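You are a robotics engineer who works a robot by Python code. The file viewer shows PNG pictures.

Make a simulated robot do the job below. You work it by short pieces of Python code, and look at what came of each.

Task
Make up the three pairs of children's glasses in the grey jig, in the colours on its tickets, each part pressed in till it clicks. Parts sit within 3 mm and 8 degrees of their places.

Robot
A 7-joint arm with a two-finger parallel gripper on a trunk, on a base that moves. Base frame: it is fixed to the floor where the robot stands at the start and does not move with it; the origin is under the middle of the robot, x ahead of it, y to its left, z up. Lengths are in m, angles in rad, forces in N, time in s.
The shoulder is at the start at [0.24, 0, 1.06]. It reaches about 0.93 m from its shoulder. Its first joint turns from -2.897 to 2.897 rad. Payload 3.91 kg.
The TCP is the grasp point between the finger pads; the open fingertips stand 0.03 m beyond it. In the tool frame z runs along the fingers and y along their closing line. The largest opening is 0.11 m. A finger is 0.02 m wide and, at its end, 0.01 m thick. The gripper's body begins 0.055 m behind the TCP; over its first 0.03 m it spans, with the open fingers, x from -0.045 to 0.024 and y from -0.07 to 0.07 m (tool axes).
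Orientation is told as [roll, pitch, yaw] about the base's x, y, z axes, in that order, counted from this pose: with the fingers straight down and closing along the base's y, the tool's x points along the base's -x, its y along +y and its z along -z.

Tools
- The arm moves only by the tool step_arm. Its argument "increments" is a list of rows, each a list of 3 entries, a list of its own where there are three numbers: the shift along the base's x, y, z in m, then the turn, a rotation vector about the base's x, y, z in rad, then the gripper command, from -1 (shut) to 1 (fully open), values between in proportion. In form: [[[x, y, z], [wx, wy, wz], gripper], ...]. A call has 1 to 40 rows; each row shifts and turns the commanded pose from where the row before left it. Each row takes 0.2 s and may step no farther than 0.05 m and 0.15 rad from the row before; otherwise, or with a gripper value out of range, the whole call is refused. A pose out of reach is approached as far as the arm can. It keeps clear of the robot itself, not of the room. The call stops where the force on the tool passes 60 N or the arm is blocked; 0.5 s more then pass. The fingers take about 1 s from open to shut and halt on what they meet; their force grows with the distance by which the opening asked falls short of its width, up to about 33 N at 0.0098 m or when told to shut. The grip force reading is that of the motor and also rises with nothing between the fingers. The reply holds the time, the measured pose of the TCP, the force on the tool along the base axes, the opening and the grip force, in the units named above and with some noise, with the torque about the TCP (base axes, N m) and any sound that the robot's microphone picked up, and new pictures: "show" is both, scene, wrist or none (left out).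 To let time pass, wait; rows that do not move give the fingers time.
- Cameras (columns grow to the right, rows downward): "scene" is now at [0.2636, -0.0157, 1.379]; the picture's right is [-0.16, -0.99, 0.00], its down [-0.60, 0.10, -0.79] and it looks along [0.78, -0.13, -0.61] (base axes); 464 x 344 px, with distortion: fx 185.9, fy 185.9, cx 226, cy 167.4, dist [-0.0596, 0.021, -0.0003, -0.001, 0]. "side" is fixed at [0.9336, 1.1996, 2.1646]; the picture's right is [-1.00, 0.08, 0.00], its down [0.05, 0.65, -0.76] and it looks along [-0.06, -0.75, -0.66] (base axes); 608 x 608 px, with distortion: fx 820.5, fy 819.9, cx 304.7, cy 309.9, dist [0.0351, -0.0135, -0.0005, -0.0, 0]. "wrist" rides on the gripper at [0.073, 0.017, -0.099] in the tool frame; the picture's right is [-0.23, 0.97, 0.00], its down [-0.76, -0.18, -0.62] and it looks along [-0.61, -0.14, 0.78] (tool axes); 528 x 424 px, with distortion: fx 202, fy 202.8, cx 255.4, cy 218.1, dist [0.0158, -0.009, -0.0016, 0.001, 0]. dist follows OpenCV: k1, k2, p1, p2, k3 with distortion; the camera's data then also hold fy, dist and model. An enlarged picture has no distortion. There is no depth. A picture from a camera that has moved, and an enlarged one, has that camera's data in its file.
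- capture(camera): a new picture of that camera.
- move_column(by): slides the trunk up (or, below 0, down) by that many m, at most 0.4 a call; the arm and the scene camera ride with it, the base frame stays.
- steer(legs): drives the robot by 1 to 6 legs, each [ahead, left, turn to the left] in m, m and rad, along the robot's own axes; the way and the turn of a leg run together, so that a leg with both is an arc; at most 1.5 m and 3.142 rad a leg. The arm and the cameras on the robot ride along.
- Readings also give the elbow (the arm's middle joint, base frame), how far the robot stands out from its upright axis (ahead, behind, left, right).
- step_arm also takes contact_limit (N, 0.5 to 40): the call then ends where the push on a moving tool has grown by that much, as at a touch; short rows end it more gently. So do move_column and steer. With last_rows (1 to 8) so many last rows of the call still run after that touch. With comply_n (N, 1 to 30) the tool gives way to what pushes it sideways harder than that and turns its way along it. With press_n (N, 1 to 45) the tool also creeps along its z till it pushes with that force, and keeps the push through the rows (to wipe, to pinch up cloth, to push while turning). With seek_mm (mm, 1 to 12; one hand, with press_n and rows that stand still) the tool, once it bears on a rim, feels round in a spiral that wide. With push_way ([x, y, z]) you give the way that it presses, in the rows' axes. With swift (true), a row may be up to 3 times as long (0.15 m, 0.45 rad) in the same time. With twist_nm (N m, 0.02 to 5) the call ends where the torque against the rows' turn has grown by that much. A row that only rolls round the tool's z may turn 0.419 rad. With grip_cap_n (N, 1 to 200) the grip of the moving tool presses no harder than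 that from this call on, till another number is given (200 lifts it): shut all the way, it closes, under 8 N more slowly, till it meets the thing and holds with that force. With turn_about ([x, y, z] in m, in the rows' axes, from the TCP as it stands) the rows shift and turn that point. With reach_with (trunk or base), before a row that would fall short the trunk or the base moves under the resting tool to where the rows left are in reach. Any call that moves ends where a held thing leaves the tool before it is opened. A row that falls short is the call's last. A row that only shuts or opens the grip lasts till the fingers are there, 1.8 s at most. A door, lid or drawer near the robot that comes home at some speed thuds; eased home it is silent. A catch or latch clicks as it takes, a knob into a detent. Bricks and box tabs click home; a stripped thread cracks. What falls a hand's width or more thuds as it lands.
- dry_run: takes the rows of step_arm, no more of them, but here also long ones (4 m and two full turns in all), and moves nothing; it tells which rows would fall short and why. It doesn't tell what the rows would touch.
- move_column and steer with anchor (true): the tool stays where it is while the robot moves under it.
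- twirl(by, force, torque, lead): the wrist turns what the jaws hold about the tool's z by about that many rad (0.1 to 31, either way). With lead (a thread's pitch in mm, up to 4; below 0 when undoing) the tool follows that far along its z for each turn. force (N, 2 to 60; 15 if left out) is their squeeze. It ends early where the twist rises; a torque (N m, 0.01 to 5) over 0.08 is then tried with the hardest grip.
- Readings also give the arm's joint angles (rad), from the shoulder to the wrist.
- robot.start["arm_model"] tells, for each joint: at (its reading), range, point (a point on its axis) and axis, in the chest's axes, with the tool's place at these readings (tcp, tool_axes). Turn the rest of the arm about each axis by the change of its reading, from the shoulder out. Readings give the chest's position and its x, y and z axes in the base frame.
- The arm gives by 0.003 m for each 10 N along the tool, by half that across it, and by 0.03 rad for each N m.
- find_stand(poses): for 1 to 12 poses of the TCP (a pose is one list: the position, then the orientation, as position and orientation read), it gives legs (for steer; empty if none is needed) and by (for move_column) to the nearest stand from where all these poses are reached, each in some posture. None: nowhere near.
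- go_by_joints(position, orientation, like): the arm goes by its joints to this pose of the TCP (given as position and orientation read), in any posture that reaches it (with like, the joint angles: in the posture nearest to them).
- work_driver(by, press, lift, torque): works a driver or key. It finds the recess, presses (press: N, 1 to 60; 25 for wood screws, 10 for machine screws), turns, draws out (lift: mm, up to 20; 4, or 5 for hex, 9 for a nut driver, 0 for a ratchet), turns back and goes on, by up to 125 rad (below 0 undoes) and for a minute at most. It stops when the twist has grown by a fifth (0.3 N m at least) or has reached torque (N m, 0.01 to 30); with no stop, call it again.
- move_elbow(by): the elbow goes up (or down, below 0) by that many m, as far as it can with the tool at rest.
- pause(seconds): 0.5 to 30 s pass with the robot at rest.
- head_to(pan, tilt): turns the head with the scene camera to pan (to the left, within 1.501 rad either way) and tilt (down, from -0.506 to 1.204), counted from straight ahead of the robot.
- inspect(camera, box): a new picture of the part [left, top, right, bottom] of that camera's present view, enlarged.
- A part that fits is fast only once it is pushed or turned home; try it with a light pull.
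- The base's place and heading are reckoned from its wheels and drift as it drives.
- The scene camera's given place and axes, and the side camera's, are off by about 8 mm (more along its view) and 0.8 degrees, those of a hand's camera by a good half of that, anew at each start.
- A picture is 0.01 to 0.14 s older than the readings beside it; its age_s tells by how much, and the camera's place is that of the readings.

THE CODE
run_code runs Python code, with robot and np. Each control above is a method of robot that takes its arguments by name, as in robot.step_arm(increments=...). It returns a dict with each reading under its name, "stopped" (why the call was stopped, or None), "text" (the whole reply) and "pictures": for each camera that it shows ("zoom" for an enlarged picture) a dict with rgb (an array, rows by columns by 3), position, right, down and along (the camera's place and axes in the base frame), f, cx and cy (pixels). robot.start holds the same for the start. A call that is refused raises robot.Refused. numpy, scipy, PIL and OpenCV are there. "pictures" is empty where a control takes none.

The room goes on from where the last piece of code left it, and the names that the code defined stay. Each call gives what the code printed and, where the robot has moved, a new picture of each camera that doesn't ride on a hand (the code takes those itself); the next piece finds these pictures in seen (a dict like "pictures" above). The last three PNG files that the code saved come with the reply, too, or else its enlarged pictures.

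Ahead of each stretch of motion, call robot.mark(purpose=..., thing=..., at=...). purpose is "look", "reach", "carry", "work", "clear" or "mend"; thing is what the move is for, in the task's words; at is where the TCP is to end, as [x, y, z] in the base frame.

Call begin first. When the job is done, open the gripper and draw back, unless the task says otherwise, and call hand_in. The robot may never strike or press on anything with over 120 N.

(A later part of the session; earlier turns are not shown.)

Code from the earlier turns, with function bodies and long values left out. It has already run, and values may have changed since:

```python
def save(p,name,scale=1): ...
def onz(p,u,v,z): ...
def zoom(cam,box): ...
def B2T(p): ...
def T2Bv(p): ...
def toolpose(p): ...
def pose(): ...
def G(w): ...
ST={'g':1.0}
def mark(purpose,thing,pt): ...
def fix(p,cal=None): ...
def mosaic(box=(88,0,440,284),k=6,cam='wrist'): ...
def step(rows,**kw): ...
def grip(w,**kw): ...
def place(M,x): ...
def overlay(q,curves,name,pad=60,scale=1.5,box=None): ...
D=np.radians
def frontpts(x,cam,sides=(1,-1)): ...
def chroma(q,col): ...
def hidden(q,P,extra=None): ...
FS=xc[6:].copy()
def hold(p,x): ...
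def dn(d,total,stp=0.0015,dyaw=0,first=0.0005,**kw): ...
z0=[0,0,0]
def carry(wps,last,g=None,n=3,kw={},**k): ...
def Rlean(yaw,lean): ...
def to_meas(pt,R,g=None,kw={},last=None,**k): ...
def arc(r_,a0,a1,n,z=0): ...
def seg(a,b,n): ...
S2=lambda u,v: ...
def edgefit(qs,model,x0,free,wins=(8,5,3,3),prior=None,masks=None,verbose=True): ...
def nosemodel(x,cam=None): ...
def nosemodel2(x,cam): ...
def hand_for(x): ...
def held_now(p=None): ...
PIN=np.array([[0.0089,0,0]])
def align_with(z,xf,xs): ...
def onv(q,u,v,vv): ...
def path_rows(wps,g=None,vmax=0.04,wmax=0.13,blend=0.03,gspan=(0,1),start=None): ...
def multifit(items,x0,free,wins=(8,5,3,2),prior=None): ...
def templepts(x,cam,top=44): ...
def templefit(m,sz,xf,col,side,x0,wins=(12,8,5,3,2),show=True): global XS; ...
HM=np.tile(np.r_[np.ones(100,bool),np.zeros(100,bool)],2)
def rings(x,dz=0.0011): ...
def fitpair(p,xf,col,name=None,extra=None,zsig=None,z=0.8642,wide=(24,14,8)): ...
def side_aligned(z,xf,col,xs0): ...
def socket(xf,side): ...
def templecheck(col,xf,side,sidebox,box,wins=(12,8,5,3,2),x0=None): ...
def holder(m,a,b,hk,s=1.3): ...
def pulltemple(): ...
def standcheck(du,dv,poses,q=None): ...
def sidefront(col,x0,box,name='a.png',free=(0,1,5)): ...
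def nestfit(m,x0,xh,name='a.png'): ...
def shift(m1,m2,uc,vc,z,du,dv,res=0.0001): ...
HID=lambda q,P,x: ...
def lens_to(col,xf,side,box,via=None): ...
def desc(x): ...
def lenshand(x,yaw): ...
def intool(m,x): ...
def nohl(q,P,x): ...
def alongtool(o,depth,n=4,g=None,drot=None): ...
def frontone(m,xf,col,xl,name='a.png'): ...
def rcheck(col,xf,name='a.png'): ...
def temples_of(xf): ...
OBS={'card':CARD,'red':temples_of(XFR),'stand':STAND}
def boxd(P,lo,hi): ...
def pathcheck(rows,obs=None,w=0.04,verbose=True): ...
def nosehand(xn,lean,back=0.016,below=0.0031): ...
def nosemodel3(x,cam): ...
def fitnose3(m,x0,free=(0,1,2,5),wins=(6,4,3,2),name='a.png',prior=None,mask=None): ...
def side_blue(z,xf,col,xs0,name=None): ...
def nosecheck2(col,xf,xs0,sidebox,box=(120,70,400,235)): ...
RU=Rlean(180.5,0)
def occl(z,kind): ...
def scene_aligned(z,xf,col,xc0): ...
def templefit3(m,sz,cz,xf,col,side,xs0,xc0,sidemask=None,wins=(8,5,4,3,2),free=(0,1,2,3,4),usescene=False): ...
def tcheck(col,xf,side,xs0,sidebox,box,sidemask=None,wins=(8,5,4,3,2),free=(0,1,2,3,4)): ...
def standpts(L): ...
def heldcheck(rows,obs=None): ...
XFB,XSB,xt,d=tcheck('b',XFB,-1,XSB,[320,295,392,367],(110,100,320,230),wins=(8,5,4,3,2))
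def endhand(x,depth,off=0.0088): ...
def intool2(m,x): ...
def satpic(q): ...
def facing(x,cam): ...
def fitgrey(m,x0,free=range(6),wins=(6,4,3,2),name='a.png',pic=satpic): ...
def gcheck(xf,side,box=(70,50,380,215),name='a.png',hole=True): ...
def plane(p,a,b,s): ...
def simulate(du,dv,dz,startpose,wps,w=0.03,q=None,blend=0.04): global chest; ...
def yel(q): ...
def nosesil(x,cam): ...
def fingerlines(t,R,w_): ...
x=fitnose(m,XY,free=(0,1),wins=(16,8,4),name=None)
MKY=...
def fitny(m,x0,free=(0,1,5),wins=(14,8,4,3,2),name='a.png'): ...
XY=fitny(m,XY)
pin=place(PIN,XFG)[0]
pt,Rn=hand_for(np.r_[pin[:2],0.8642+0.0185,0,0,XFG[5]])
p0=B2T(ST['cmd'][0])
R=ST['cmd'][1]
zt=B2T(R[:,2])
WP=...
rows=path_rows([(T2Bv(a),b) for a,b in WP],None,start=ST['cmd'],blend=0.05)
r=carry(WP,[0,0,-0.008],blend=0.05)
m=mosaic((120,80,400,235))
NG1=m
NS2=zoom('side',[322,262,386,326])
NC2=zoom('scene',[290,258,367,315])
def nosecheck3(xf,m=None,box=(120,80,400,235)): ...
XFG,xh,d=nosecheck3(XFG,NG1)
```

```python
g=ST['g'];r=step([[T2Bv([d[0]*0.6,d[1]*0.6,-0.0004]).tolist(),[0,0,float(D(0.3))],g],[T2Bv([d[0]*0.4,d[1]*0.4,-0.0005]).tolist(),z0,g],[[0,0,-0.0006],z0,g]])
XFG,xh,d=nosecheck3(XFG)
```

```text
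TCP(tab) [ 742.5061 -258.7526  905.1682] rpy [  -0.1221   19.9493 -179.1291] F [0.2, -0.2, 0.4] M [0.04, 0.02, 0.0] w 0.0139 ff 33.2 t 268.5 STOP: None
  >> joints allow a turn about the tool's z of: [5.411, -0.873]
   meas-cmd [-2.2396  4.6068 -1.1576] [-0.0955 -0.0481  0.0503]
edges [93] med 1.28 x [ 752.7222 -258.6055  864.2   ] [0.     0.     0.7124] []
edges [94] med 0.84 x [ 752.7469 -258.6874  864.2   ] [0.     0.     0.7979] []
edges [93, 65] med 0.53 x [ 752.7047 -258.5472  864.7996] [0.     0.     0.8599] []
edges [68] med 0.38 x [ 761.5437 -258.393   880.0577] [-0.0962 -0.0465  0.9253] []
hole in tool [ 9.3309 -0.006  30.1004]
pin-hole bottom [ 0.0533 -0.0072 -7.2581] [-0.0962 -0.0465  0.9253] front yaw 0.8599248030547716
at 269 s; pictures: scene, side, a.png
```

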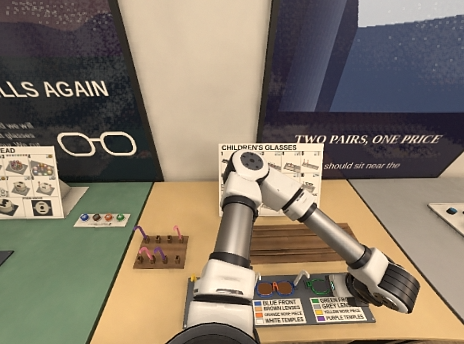

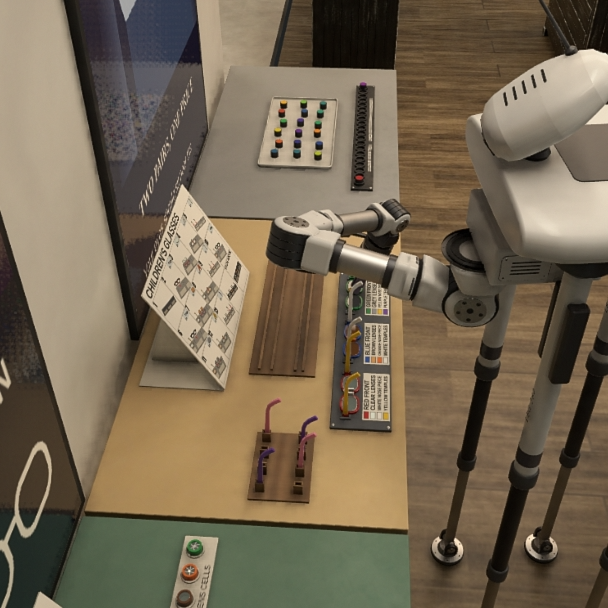

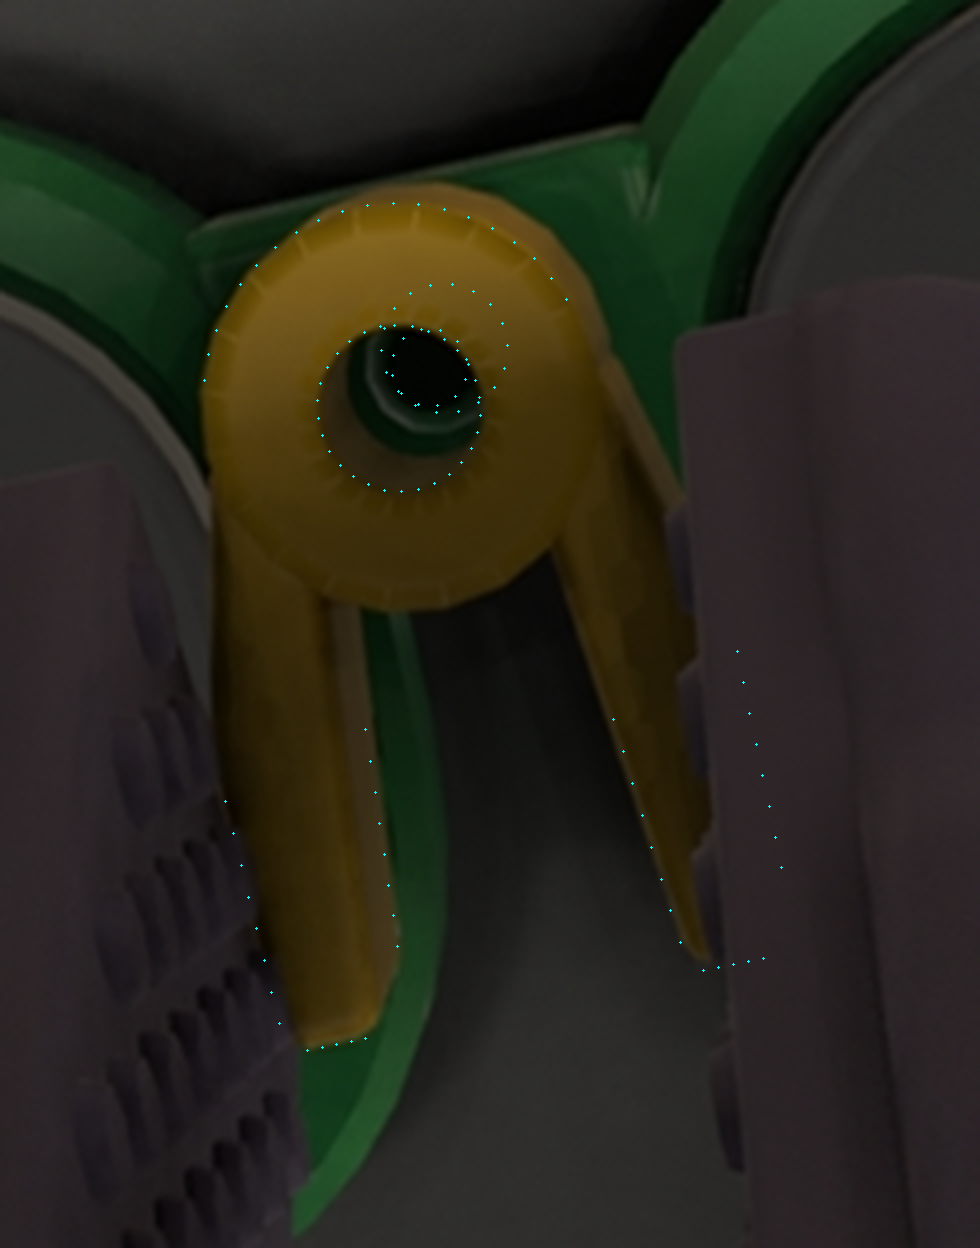

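```python
mark('work','yellow nose piece',B2T(pose()[0])+[0,0,-0.0065])
r=dn([0,0],0.0085,stp=0.001,contact_limit=5)
XFG,xh,d=nosecheck3(XFG)
```

```text
TCP(tab) [ 743.3023 -259.9674  899.2616] rpy [  -0.0379   20.0861 -179.2448] F [-0.4, -0.2, 0.3] M [-0.03, -0.03, 0.02] w 0.0139 ff 32.8 t 271.1 STOP: stopped in row 9: the force on the tool changed by as much as was asked; the commanded pose now lies on the row's line, as far along as the tool got
  >> joints allow a turn about the tool's z of: [5.411, -0.873]
  >> heard: snap
  >> stopped in row 9: the force on the tool changed by as much as was asked; the commanded pose now lies on the row's line, as far along as the tool got
   meas-cmd [0. 0. 0.] [0. 0. 0.]
edges [94] med 1.53 x [ 753.4725 -259.8132  864.2   ] [0.     0.     0.8599] []
edges [94] med 0.74 x [ 753.5378 -259.8774  864.2   ] [0.     0.     0.7264] []
edges [94, 65] med 0.46 x [ 753.4777 -259.7297  865.2031] [0.     0.     0.7884] []
edges [67] med 0.26 x [ 762.4083 -259.7189  874.1964] [-0.1754 -0.1833  0.7809] []
hole in tool [ 9.3373  0.0233 30.1028]
pin-hole bottom [-0.0574  0.1358 -0.9933] [-0.1754 -0.1833  0.7809] front yaw 0.7884061602325315
at 271 s; pictures: scene, side, a.png
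```

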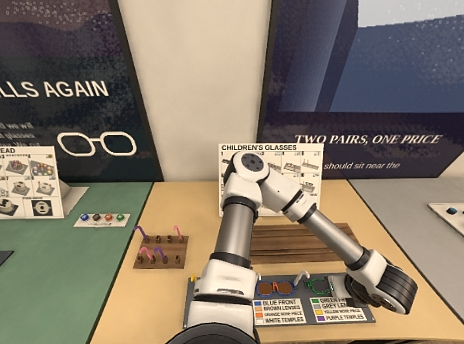

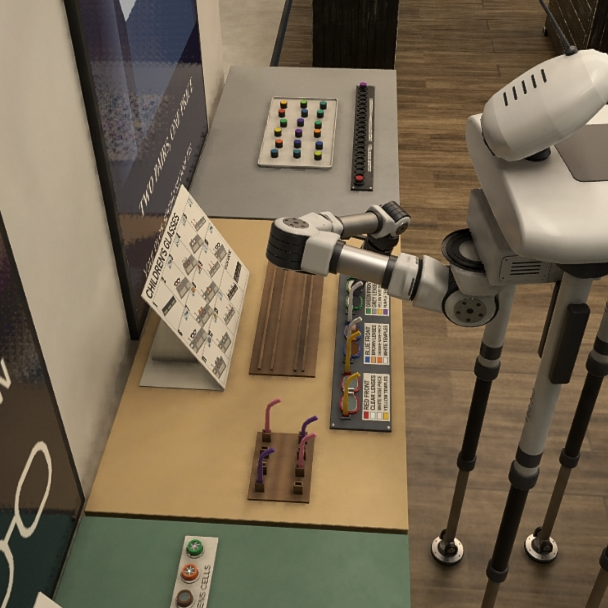

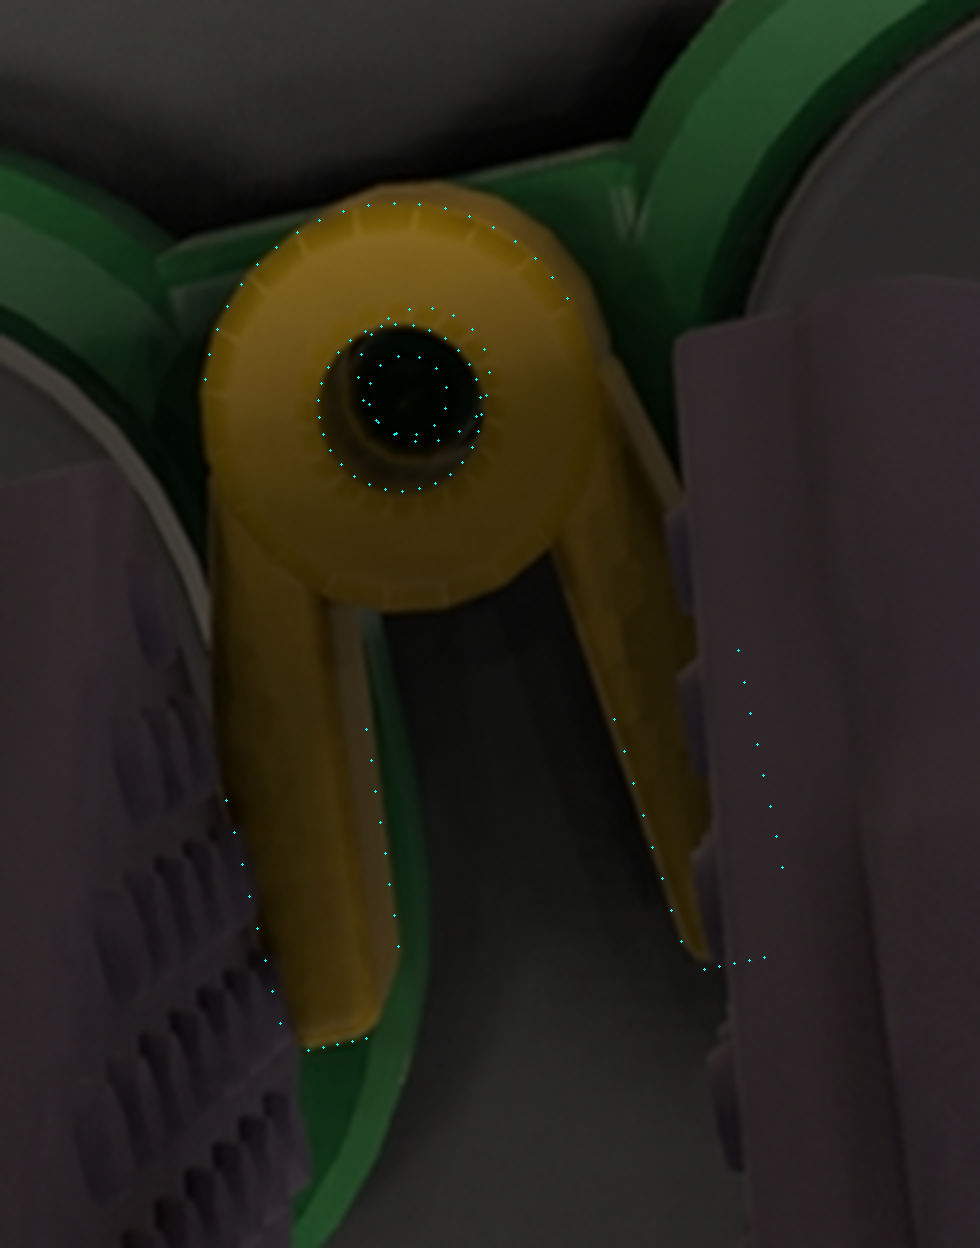

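```python
OBS['stand']=standpts([(0.840,0.305),(0.9145,0.347),(0.9145,0.221)])
p0=B2T(ST['cmd'][0]);R=ST['cmd'][1];zt=B2T(R[:,2])
WP=[(p0-zt*0.012+[0,0,0.02],R),([0.835,-0.235,1.0],Rlean(180.5,-5)),([0.845,0.12,1.047],RU),([0.8362,0.2625,1.044],RU)]
rows=path_rows([(T2Bv(a),b) for a,b in WP+[([0.8362,0.2625,0.95],RU)]],None,start=ST['cmd'],blend=0.04);pathcheck(rows,w=0.022);print(robot.dry_run(increments=rows)['text'])
```

```text
card {}
red {}
stand {'fing': (0.013, 18), 'body': (0.012, 20), 'cam': (0.05, 20), 'wrist': (0.033, 20)}
blue {'body': (0.036, 1), 'wrist': (0.059, 0)}
wall {}
rows 21 ik err 0.0 q end [-88.  84.  87. 131.  93.  96. -35.]
every row is in reach
at 271 s; pictures: scene, side
```

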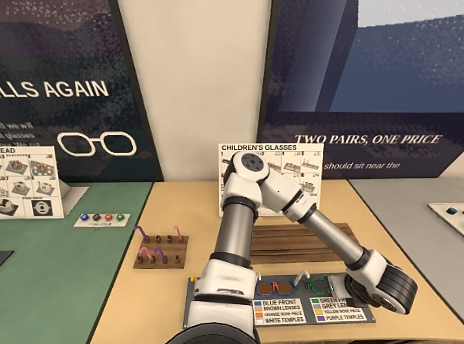

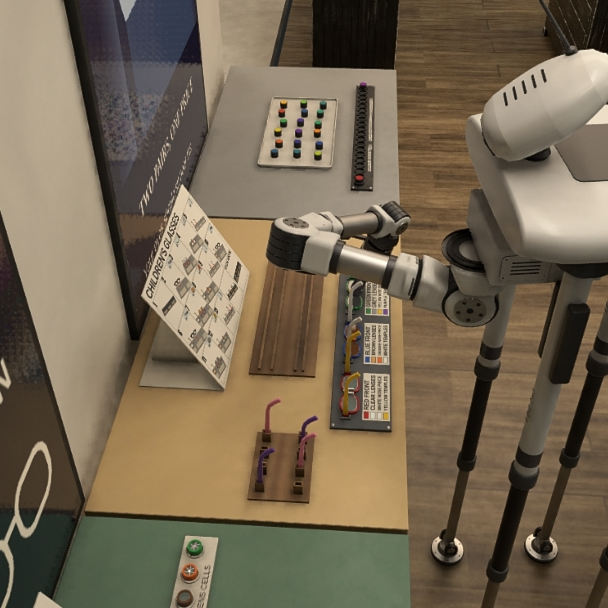

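```python
mark('clear','yellow nose piece',WP[0][0])
grip(0.022)
mark('reach','purple temple',[0.8362,0.2625,0.95])
r=carry(WP,[0,0,-0.008],n=2,blend=0.04);print('elbow',B2T(np.array(r['elbow'])))
m=mosaic((210,90,310,230));m['w']=r['grip_width'];TW=m;save(m,'a.png',1.3)
save(zoom('scene',[290,258,367,315]),'b.png',2)
```

```text
TCP(tab) [ 743.2973 -259.9795  899.2613] rpy [  -0.031    20.0832 -179.2446] F [-0.1, 0.2, -0.2] M [-0.01, 0.0, -0.01] w 0.0216 ff 0.1 t 271.8 STOP: None
  >> mean force: [0.08, -0.01, 0.23]
  >> joints allow a turn about the tool's z of: [5.411, -0.873]
   meas-cmd [-0.005  -0.0121 -0.0002] [-0.0066  0.0028 -0.0022]
TCP(tab) [ 835.545   263.9954 1034.7111] rpy [   0.1798   -0.1287 -179.8615] F [-0.4, -0.3, -0.1] M [-0.01, 0.05, -0.01] w 0.0216 ff 0.0 t 276.4 STOP: None
  >> joints allow a turn about the tool's z of: [3.665, -2.443]
   meas-cmd [-0.655   1.4954 -1.2889] [-0.1805  0.1277 -0.3613]
elbow [0.5189 0.4347 1.1928]
at 276 s; pictures: scene, side, a.png, b.png
```

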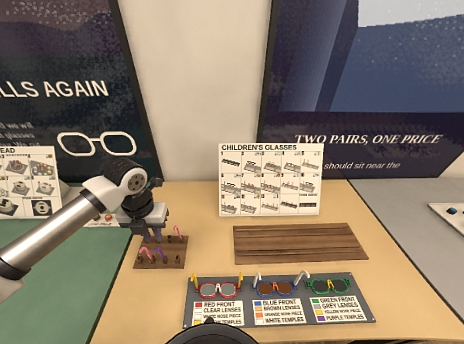

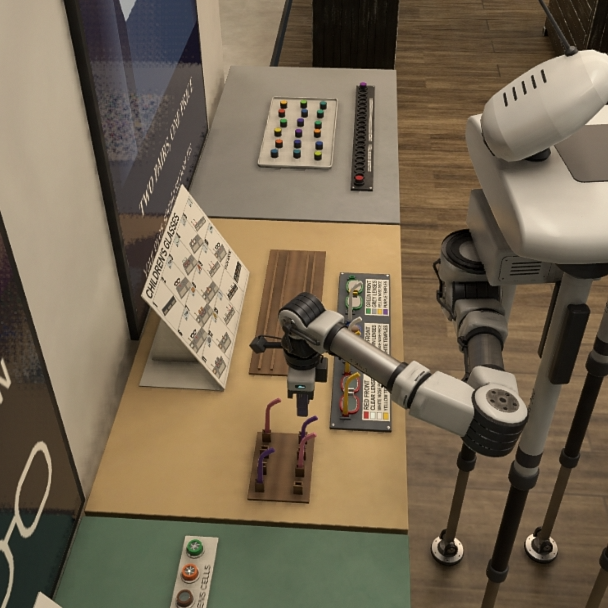

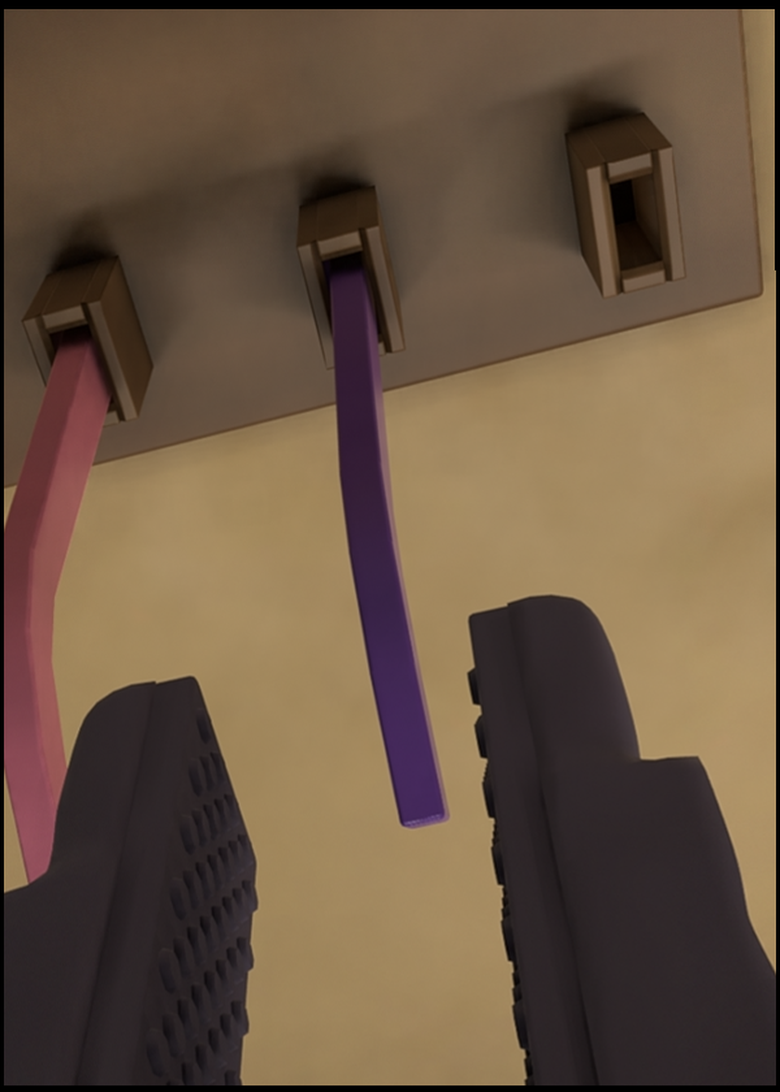

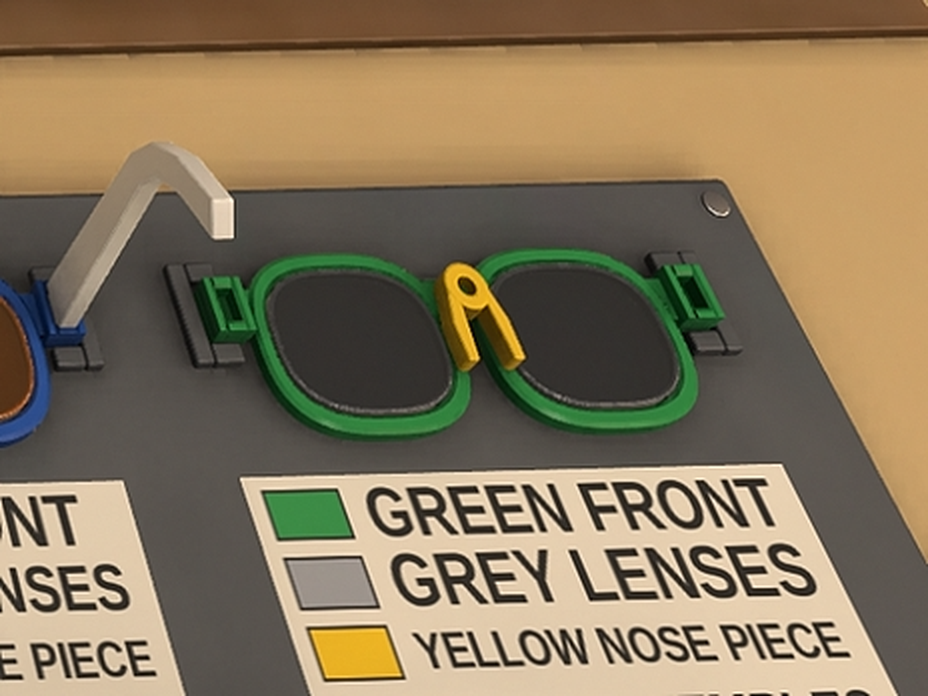

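```python
SCG=zoom('scene',[290,258,367,315]);c0_=B2T(onz(SCG,472/2,338/2,0.8642));sc,XCG=scene_aligned(SCG,XFG,'g',np.r_[c0_[:2],0.8642,0,0,D(0.6)])
sa,XSG=side_blue(zoom('side',[322,262,386,326]),XFG,'g',XSB+[0.0003,-0.1705,0,0,0,0],'b.png')
c,k_=holder(TW,(298,247),(379,226),(424,820))
r=to_meas([c[0]-0.0045,c[1]-0.0003,0.95],RU,G(0.018),last=[0,0,-0.012])
m=mosaic((210,90,310,230));m['w']=r['grip_width'];save(m,'a.png',1.0)
```

```text
edges [154] med 0.52 x [ 759.6216 -249.4763  864.2   ] [0.  0.  0.6] []
edges [152] med 0.6 x [ 759.6128 -249.5103  864.2   ] [0.     0.     0.6377] []
edges [140] med 0.42 x [ 735.4174 -253.1672  856.5   ] [0.     0.     0.0574] []
edges [121, 0] med 0.27 x [ 735.4305 -253.1064  856.5   ] [ 0.      0.     -0.0536] []
holder [840.5124 262.0423 884.5   ] width 11.773227752725955 hook [816.227  261.1123 988.    ]
TCP(tab) [834.9271 261.0811 950.3689] rpy [  -0.1713    0.1436 -179.2628] F [0.4, 0.2, -0.4] M [0.0, 0.01, 0.0] w 0.0175 ff 0.0 t 278.1 STOP: None
  >> joints allow a turn about the tool's z of: [3.491, -2.269]
   meas-cmd [-1.7403  0.8341 -0.92  ] [-0.0076 -0.0138 -0.1239]
at 278 s; pictures: scene, side, b.png, a.png
```

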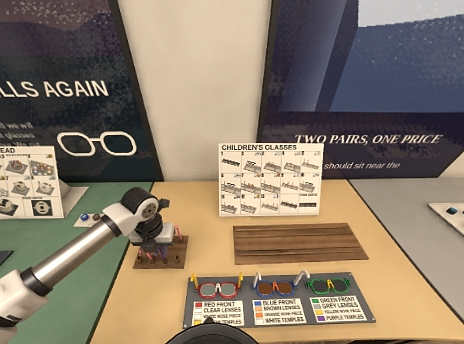

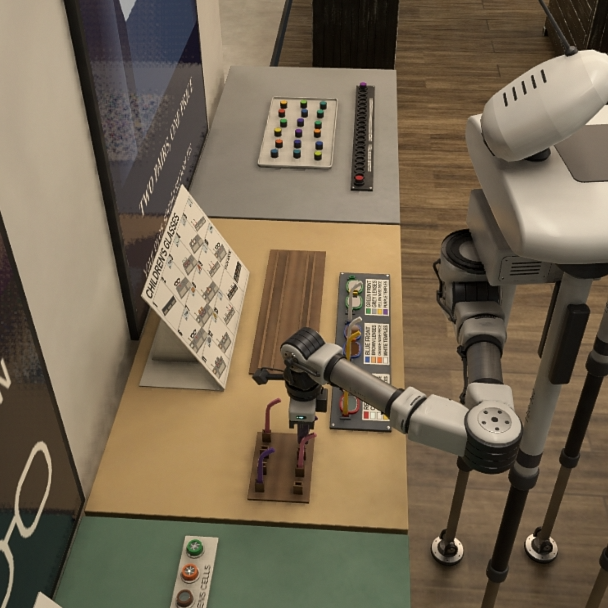

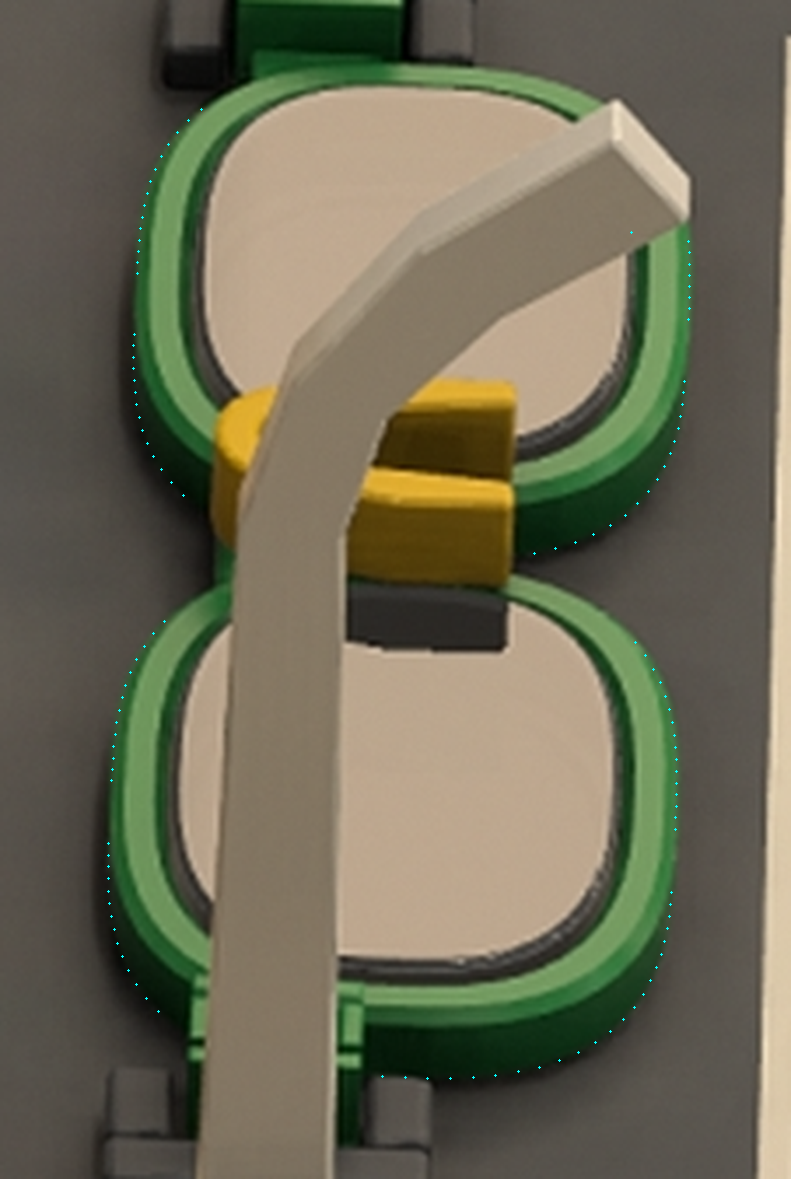

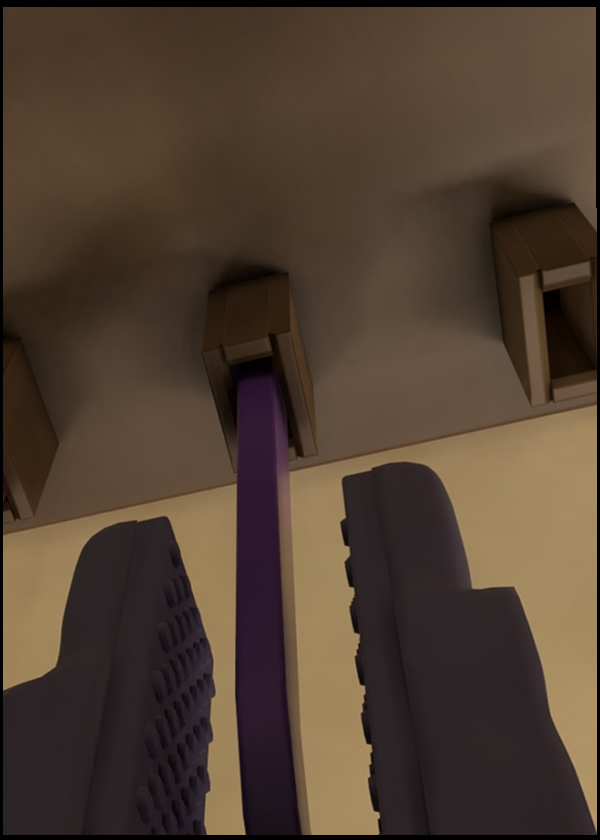

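```python
r=pulltemple();ST['lin']=(ST['lin'][0]+[0.0003,0,0.001],ST['lin'][1])
XFG[2]=0.8646
sk=socket(XFG,1);pt,Rt_=hand_for(np.r_[sk+[0,0,0.0075],0,0,XFG[5]]);p0=B2T(ST['cmd'][0])
WP=[(p0+[0,-0.003,0.022],ST['cmd'][1]),([0.835,0.10,1.0],ST['cmd'][1]),([0.828,pt[1]-0.002,0.99],Rt_),(pt+[0.004,0,0.016],Rt_),(pt+[0,0,0.008],Rt_)]
rows=path_rows([(T2Bv(a),b) for a,b in WP],None,start=ST['cmd'],blend=0.03);pathcheck(rows,w=0.005);heldcheck(rows);print(robot.dry_run(increments=rows)['text'])
```

```text
TCP(tab) [834.9164 261.174  950.2652] rpy [  -0.1662    0.1453 -179.2648] F [-0.8, 0.6, -0.1] M [0.02, -0.02, 0.01] w 0.0042 ff 33.1 t 278.8 STOP: None
  >> mean force: [0.15, 0.05, -0.22]
  >> joints allow a turn about the tool's z of: [3.491, -2.269]
   meas-cmd [-1.751   0.927  -1.0238] [-0.0126 -0.0157 -0.126 ]
TCP(tab) [834.8208 261.9508 980.4645] rpy [  -0.2866    0.3327 -179.1981] F [0.7, 0.1, -0.8] M [0.03, -0.01, -0.02] w 0.0042 ff 33.5 t 280.4 STOP: None
  >> joints allow a turn about the tool's z of: [3.491, -2.269]
   meas-cmd [-1.8465  1.7038 -0.8244] [ 0.1105 -0.2013 -0.0588]
card {}
red {}
stand {'fing': (0.027, 0), 'body': (0.059, 0)}
blue {'fing': (0.028, 14), 'body': (0.041, 15)}
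wall {}
rows 16 ik err 0.0 q end [  -8.   97.   89.  130.   82.   85. -114.]
held {'card': (0.186, 5), 'red': (0.051, 7), 'stand': (0.034, 2), 'blue': (0.044, 11), 'wall': (0.41, 2)}
every row is in reach
at 280 s; pictures: scene, side
```

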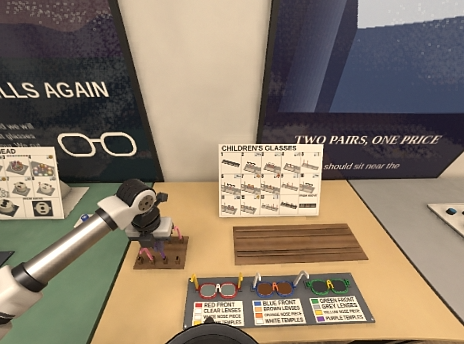

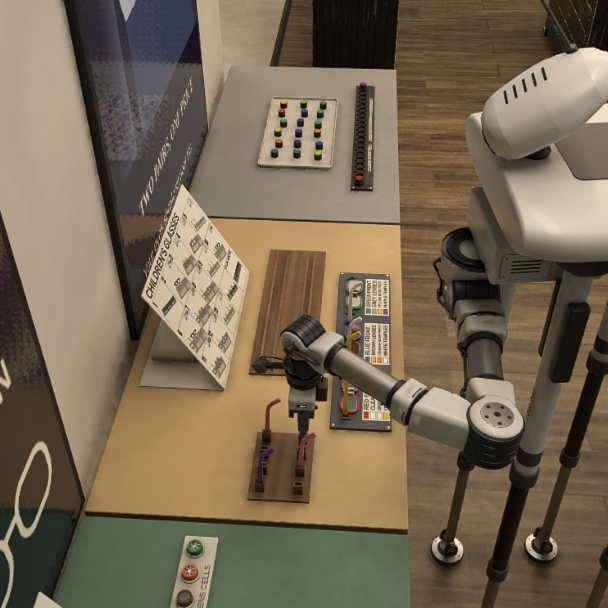

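```python
mark('carry','purple temple',pt-[0,0,0.0135])
r=carry(WP,[0,0,-0.008],blend=0.03);print('elbow',B2T(np.array(r['elbow'])))
m=mosaic((200,90,400,230));m['w']=r['grip_width'];TG1=m;save(m,'a.png',1.0)
SC1=zoom('scene',[280,250,357,307]);save(SC1,'b.png',2.2);SS1=zoom('side',[322,262,386,326]);save(SS1,'c.png',1.6)
```

```text
TCP(tab) [ 758.5208 -197.0493  968.3955] rpy [   0.2622   -2.7915 -179.4804] F [0.1, -0.5, -0.2] M [-0.01, 0.01, 0.0] w 0.0042 ff 32.9 t 284.7 STOP: None
  >> joints allow a turn about the tool's z of: [4.887, -1.047]
   meas-cmd [-1.3777  0.6641 -1.8793] [-0.2434  0.1361 -0.2535]
elbow [0.8752 0.1478 1.2021]
at 285 s; pictures: scene, side, a.png, b.png, c.png
```

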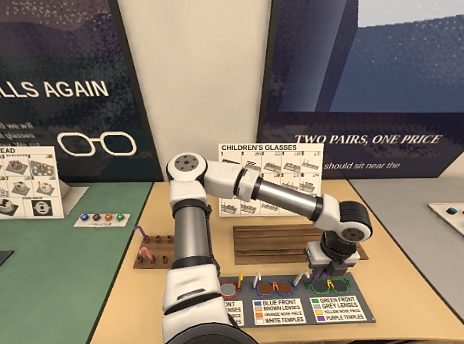

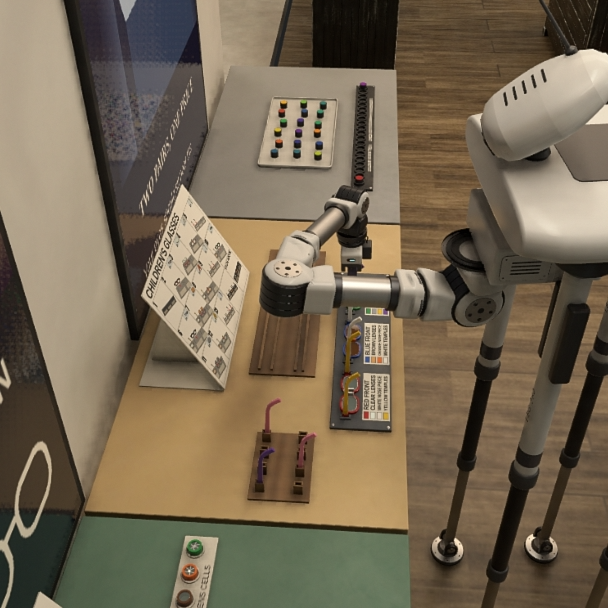

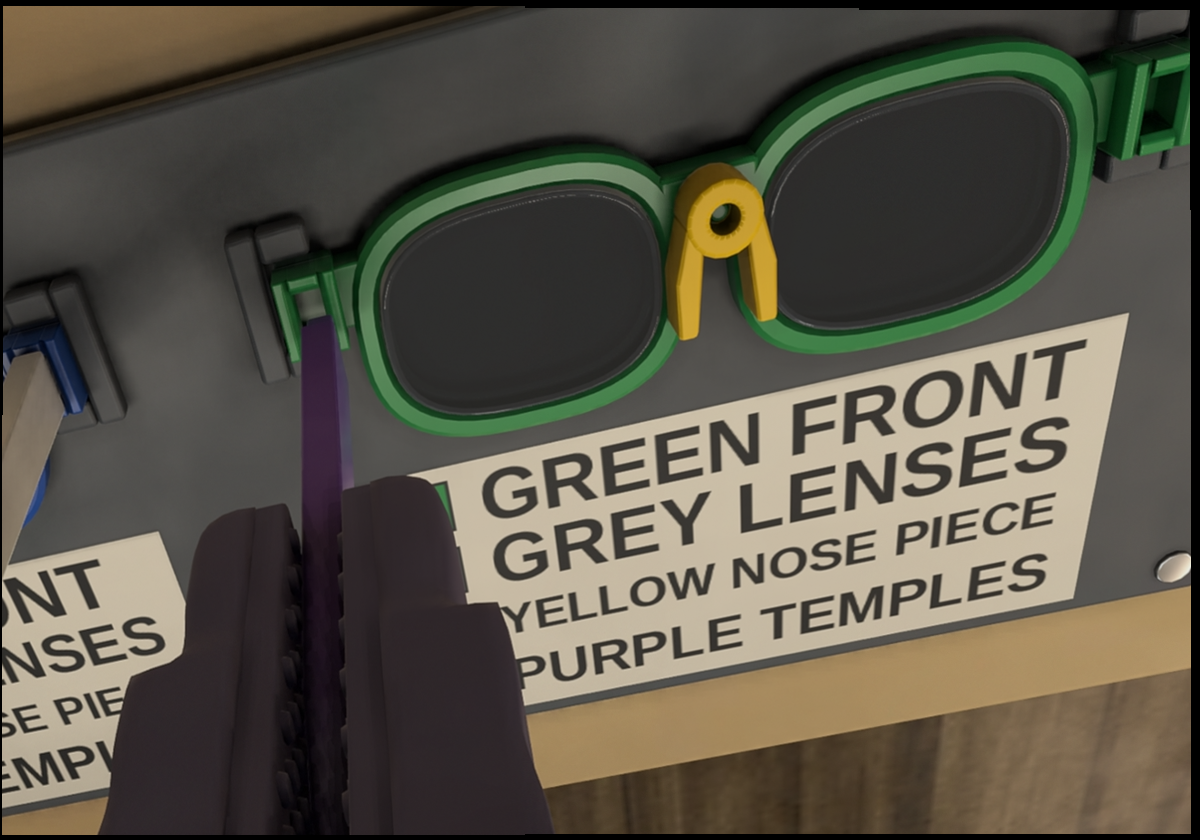

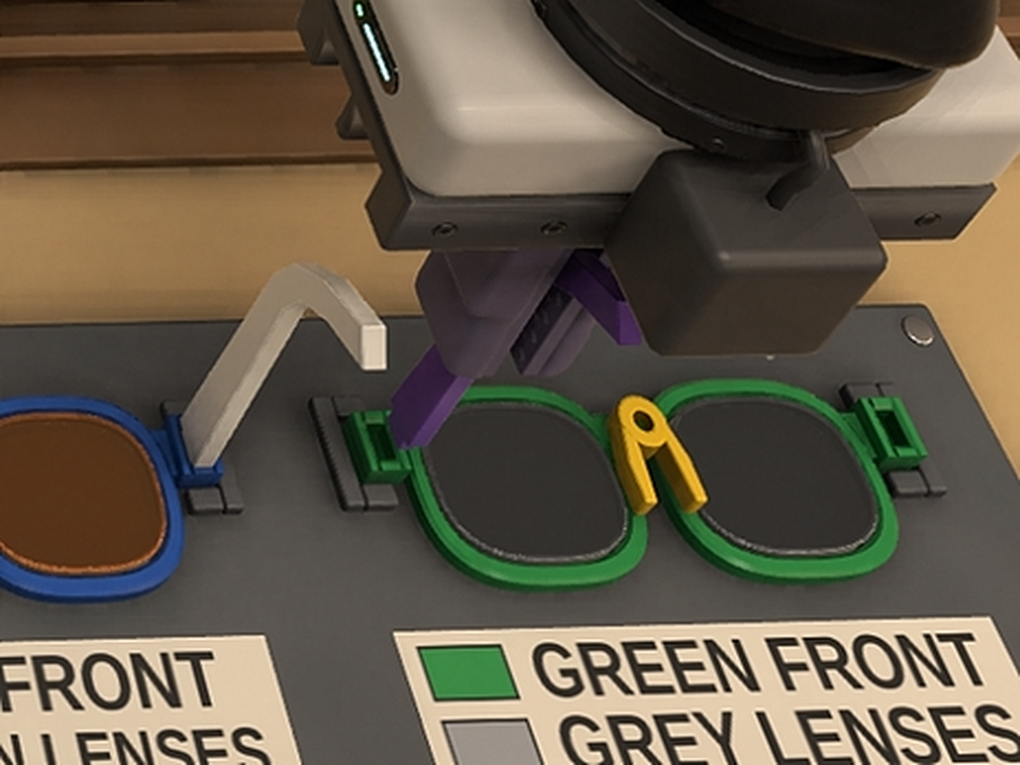

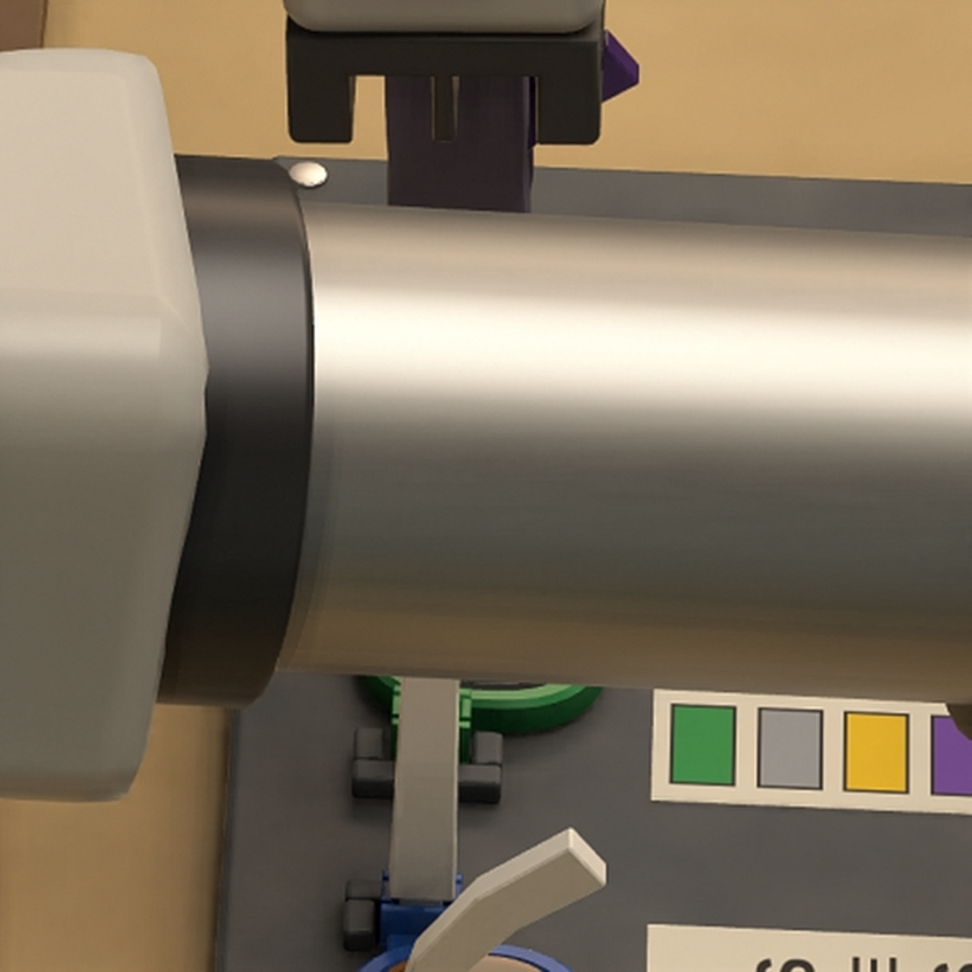

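```python
def purple(q):
    a=q['rgb'].astype(np.float32);c=(a[...,2]-a[...,1])/(a.max(-1)+8);o=dict(q);o['rgb']=np.repeat((np.clip(c,0.0,0.4)*400)[...,None],3,-1);return o
def blockpts(x,side):
    """top rim of a hinge block"""
    S=[seg([1.85,side*62-4.8,4.4],[14.35,side*62-4.8,4.4],8),seg([1.85,side*62+4.8,4.4],[14.35,side*62+4.8,4.4],8),seg([1.85,side*62-4.8,4.4],[1.85,side*62+4.8,4.4],6),seg([14.35,side*62-4.8,4.4],[14.35,side*62+4.8,4.4],6)]
    return place(np.vstack([p for p,_ in S]),x)
def scene_local(z,xf,col,xc0):
    cam=B2T(z['position']);K=frontpts(xc0,cam)[2]&HM
    def model(x): 
        y=np.r_[x[:6],FS];y[7:9]+=x[6]-0.005;return frontpts(y,cam)[:2]
    it=(chroma(z,col),model,lambda P:K);xc=multifit([it],np.r_[xc0[:6],0.005],[0,1],wins=(10,6,4));xc=multifit([it],xc,[0,1,2,5,6],wins=(3,2,2,2));return align_with(z,xf,xc[:6]),xc[:6]
def tcheck2(xf,side,xc0,m=None,cz=None,box=(200,90,400,230),sbox=(280,250,357,307),wins=(8,5,4,3,2),free=(0,1,2,3,4),top=26):
    if m is None: m=mosaic(box);m['w']=ST['r']['grip_width'];cz=zoom('scene',list(sbox))
    q=fix(m);xf=fitpair(m,xf,'g');sc,xc=scene_local(cz,xf,'g',xc0)
    items=[(q,lambda x:templepts(x,B2T(q['position'])),lambda P:~hidden(q,P)),(purple(sc),lambda x:templepts(x,B2T(sc['position']),top=top),None)]
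    xt=multifit(items,held_now(m),[0,1,2],wins=wins[:2]);xt=multifit(items,xt,list(free),wins=wins[2:])
    overlay(q,[items[0][1](xt)[0],blockpts(xf,side)],'a.png',pad=60,scale=2.4);overlay(sc,[items[1][1](xt)[0],blockpts(xf,side)],'b.png',pad=20,scale=9)
    d=socket(xf,side)-xt[:3];t,R=toolpose(m);print('socket-tenon',d*1000,'lean',np.degrees(xt[3:5]),'dyaw',np.degrees(xf[5]-xt[5]),'in tool',R.T@(T2Bv(xt[:3])-t)*1000);return xf,xc,xt,d
XFG,XCG,xt,d=tcheck2(XFG,1,XCG,TG1,SC1);print(ST['lin'][0])
```

```text
edges [151] med 0.29 x [ 753.0059 -257.9518  864.2   ] [0.     0.     0.7884] []
edges [151] med 0.25 x [ 753.0073 -257.9551  864.2   ] [0.     0.     0.7259] []
edges [150, 110] med 0.49 x [ 752.9666 -257.9306  864.0699] [0.    0.    0.764] []
edges [143] med 0.52 x [ 759.5925 -249.4621  864.2   ] [0.     0.     0.6377] [5.]
edges [143] med 0.23 x [ 762.885  -254.6121  854.0576] [0.     0.     0.7562] [5.0862]
edges [53, 80] med 0.35 x [ 758.6302 -197.5168  874.1891] [-0.2418  0.1389  0.5347] []
edges [51, 73] med 0.23 x [ 759.2433 -197.6499  875.626 ] [-0.8505 -2.2607  0.5347] []
socket-tenon [ 0.9987  1.6218 -7.156 ] lean [-0.8505 -2.2607] dyaw 0.2292993185897238 in tool [ 5.2341  0.1832 92.6264]
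[0.0052 0.0001 0.0936]
at 285 s; pictures: a.png, b.png
```

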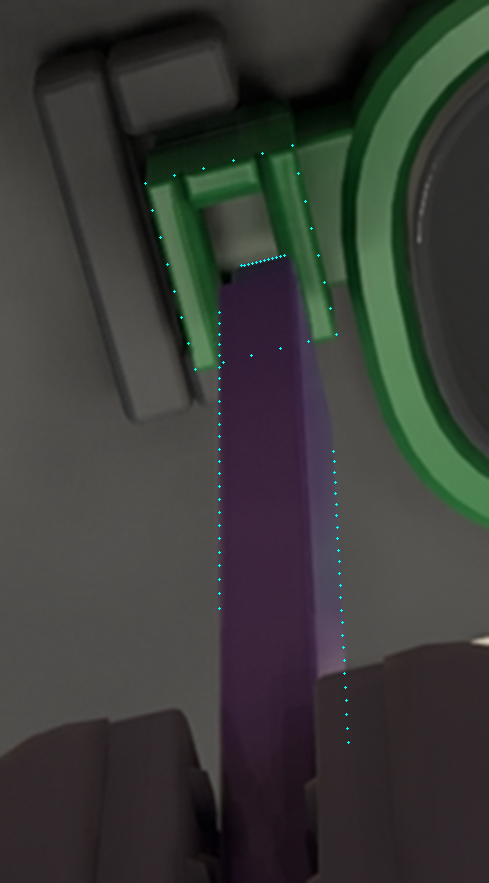

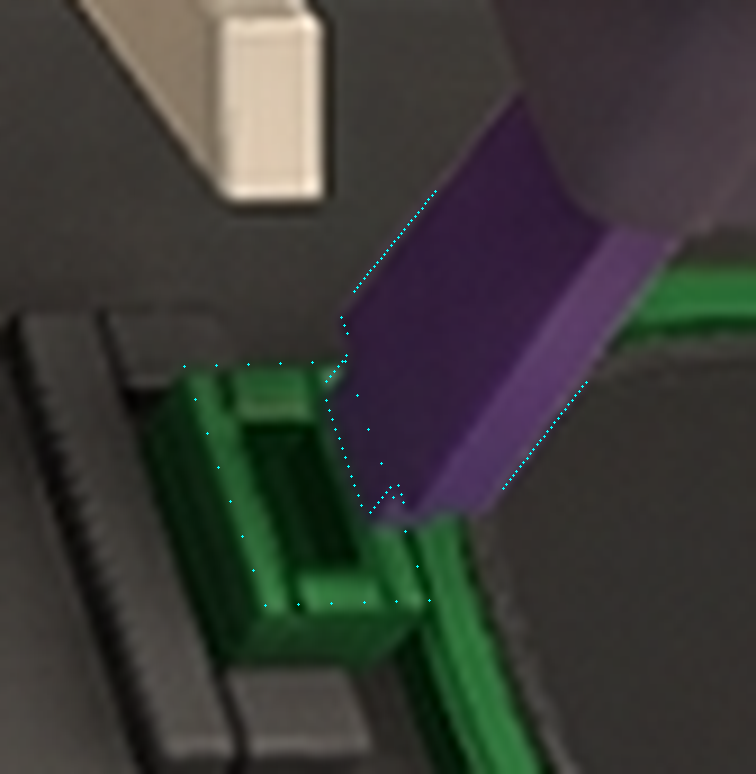

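```python
p=B2T(pose()[0]);mark('carry','purple temple',p+[0.0013,0.0015,-0.0035])
r=dn([0.0013,0.0015],0.0035,stp=.0012,first=.0008,contact_limit=8)
XFG,XCG,xt,d=tcheck2(XFG,1,XCG,free=(0,1,2))
```

```text
TCP(tab) [ 759.2836 -195.6259  966.1762] rpy [   0.2509   -2.7748 -179.5438] F [0.6, -0.2, 1.5] M [0.02, -0.03, 0.02] w 0.0042 ff 33.3 t 285.7 STOP: None
  >> joints allow a turn about the tool's z of: [4.887, -1.047]
   meas-cmd [-1.9149  0.5874 -0.5986] [-0.2318  0.1196 -0.3174]
edges [151] med 1.22 x [ 752.0792 -258.3882  864.2   ] [0.    0.    0.764] []
edges [150] med 1.22 x [ 752.081  -258.3635  864.2   ] [0.     0.     0.7992] []
edges [150, 109] med 0.49 x [ 752.5829 -258.0311  865.4484] [0.     0.     0.6944] []
edges [147] med 0.25 x [ 762.9337 -254.712   854.0576] [0.     0.     0.7562] [5.]
edges [146] med 0.23 x [ 762.8375 -254.4815  854.4398] [0.     0.     0.7582] [5.0816]
edges [52, 80] med 0.48 x [ 759.7305 -196.1001  872.7666] [-0.2304  0.1222  0.4708] []
edges [48, 71] med 0.27 x [ 759.7732 -196.1186  872.8799] [-0.2304  0.1222  0.4708] []
socket-tenon [ 0.1602 -0.0188 -3.0315] lean [-0.2304  0.1222] dyaw 0.2235938367127858 in tool [ 5.0016  0.0887 93.1647]
at 286 s; pictures: scene, side, a.png, b.png
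```

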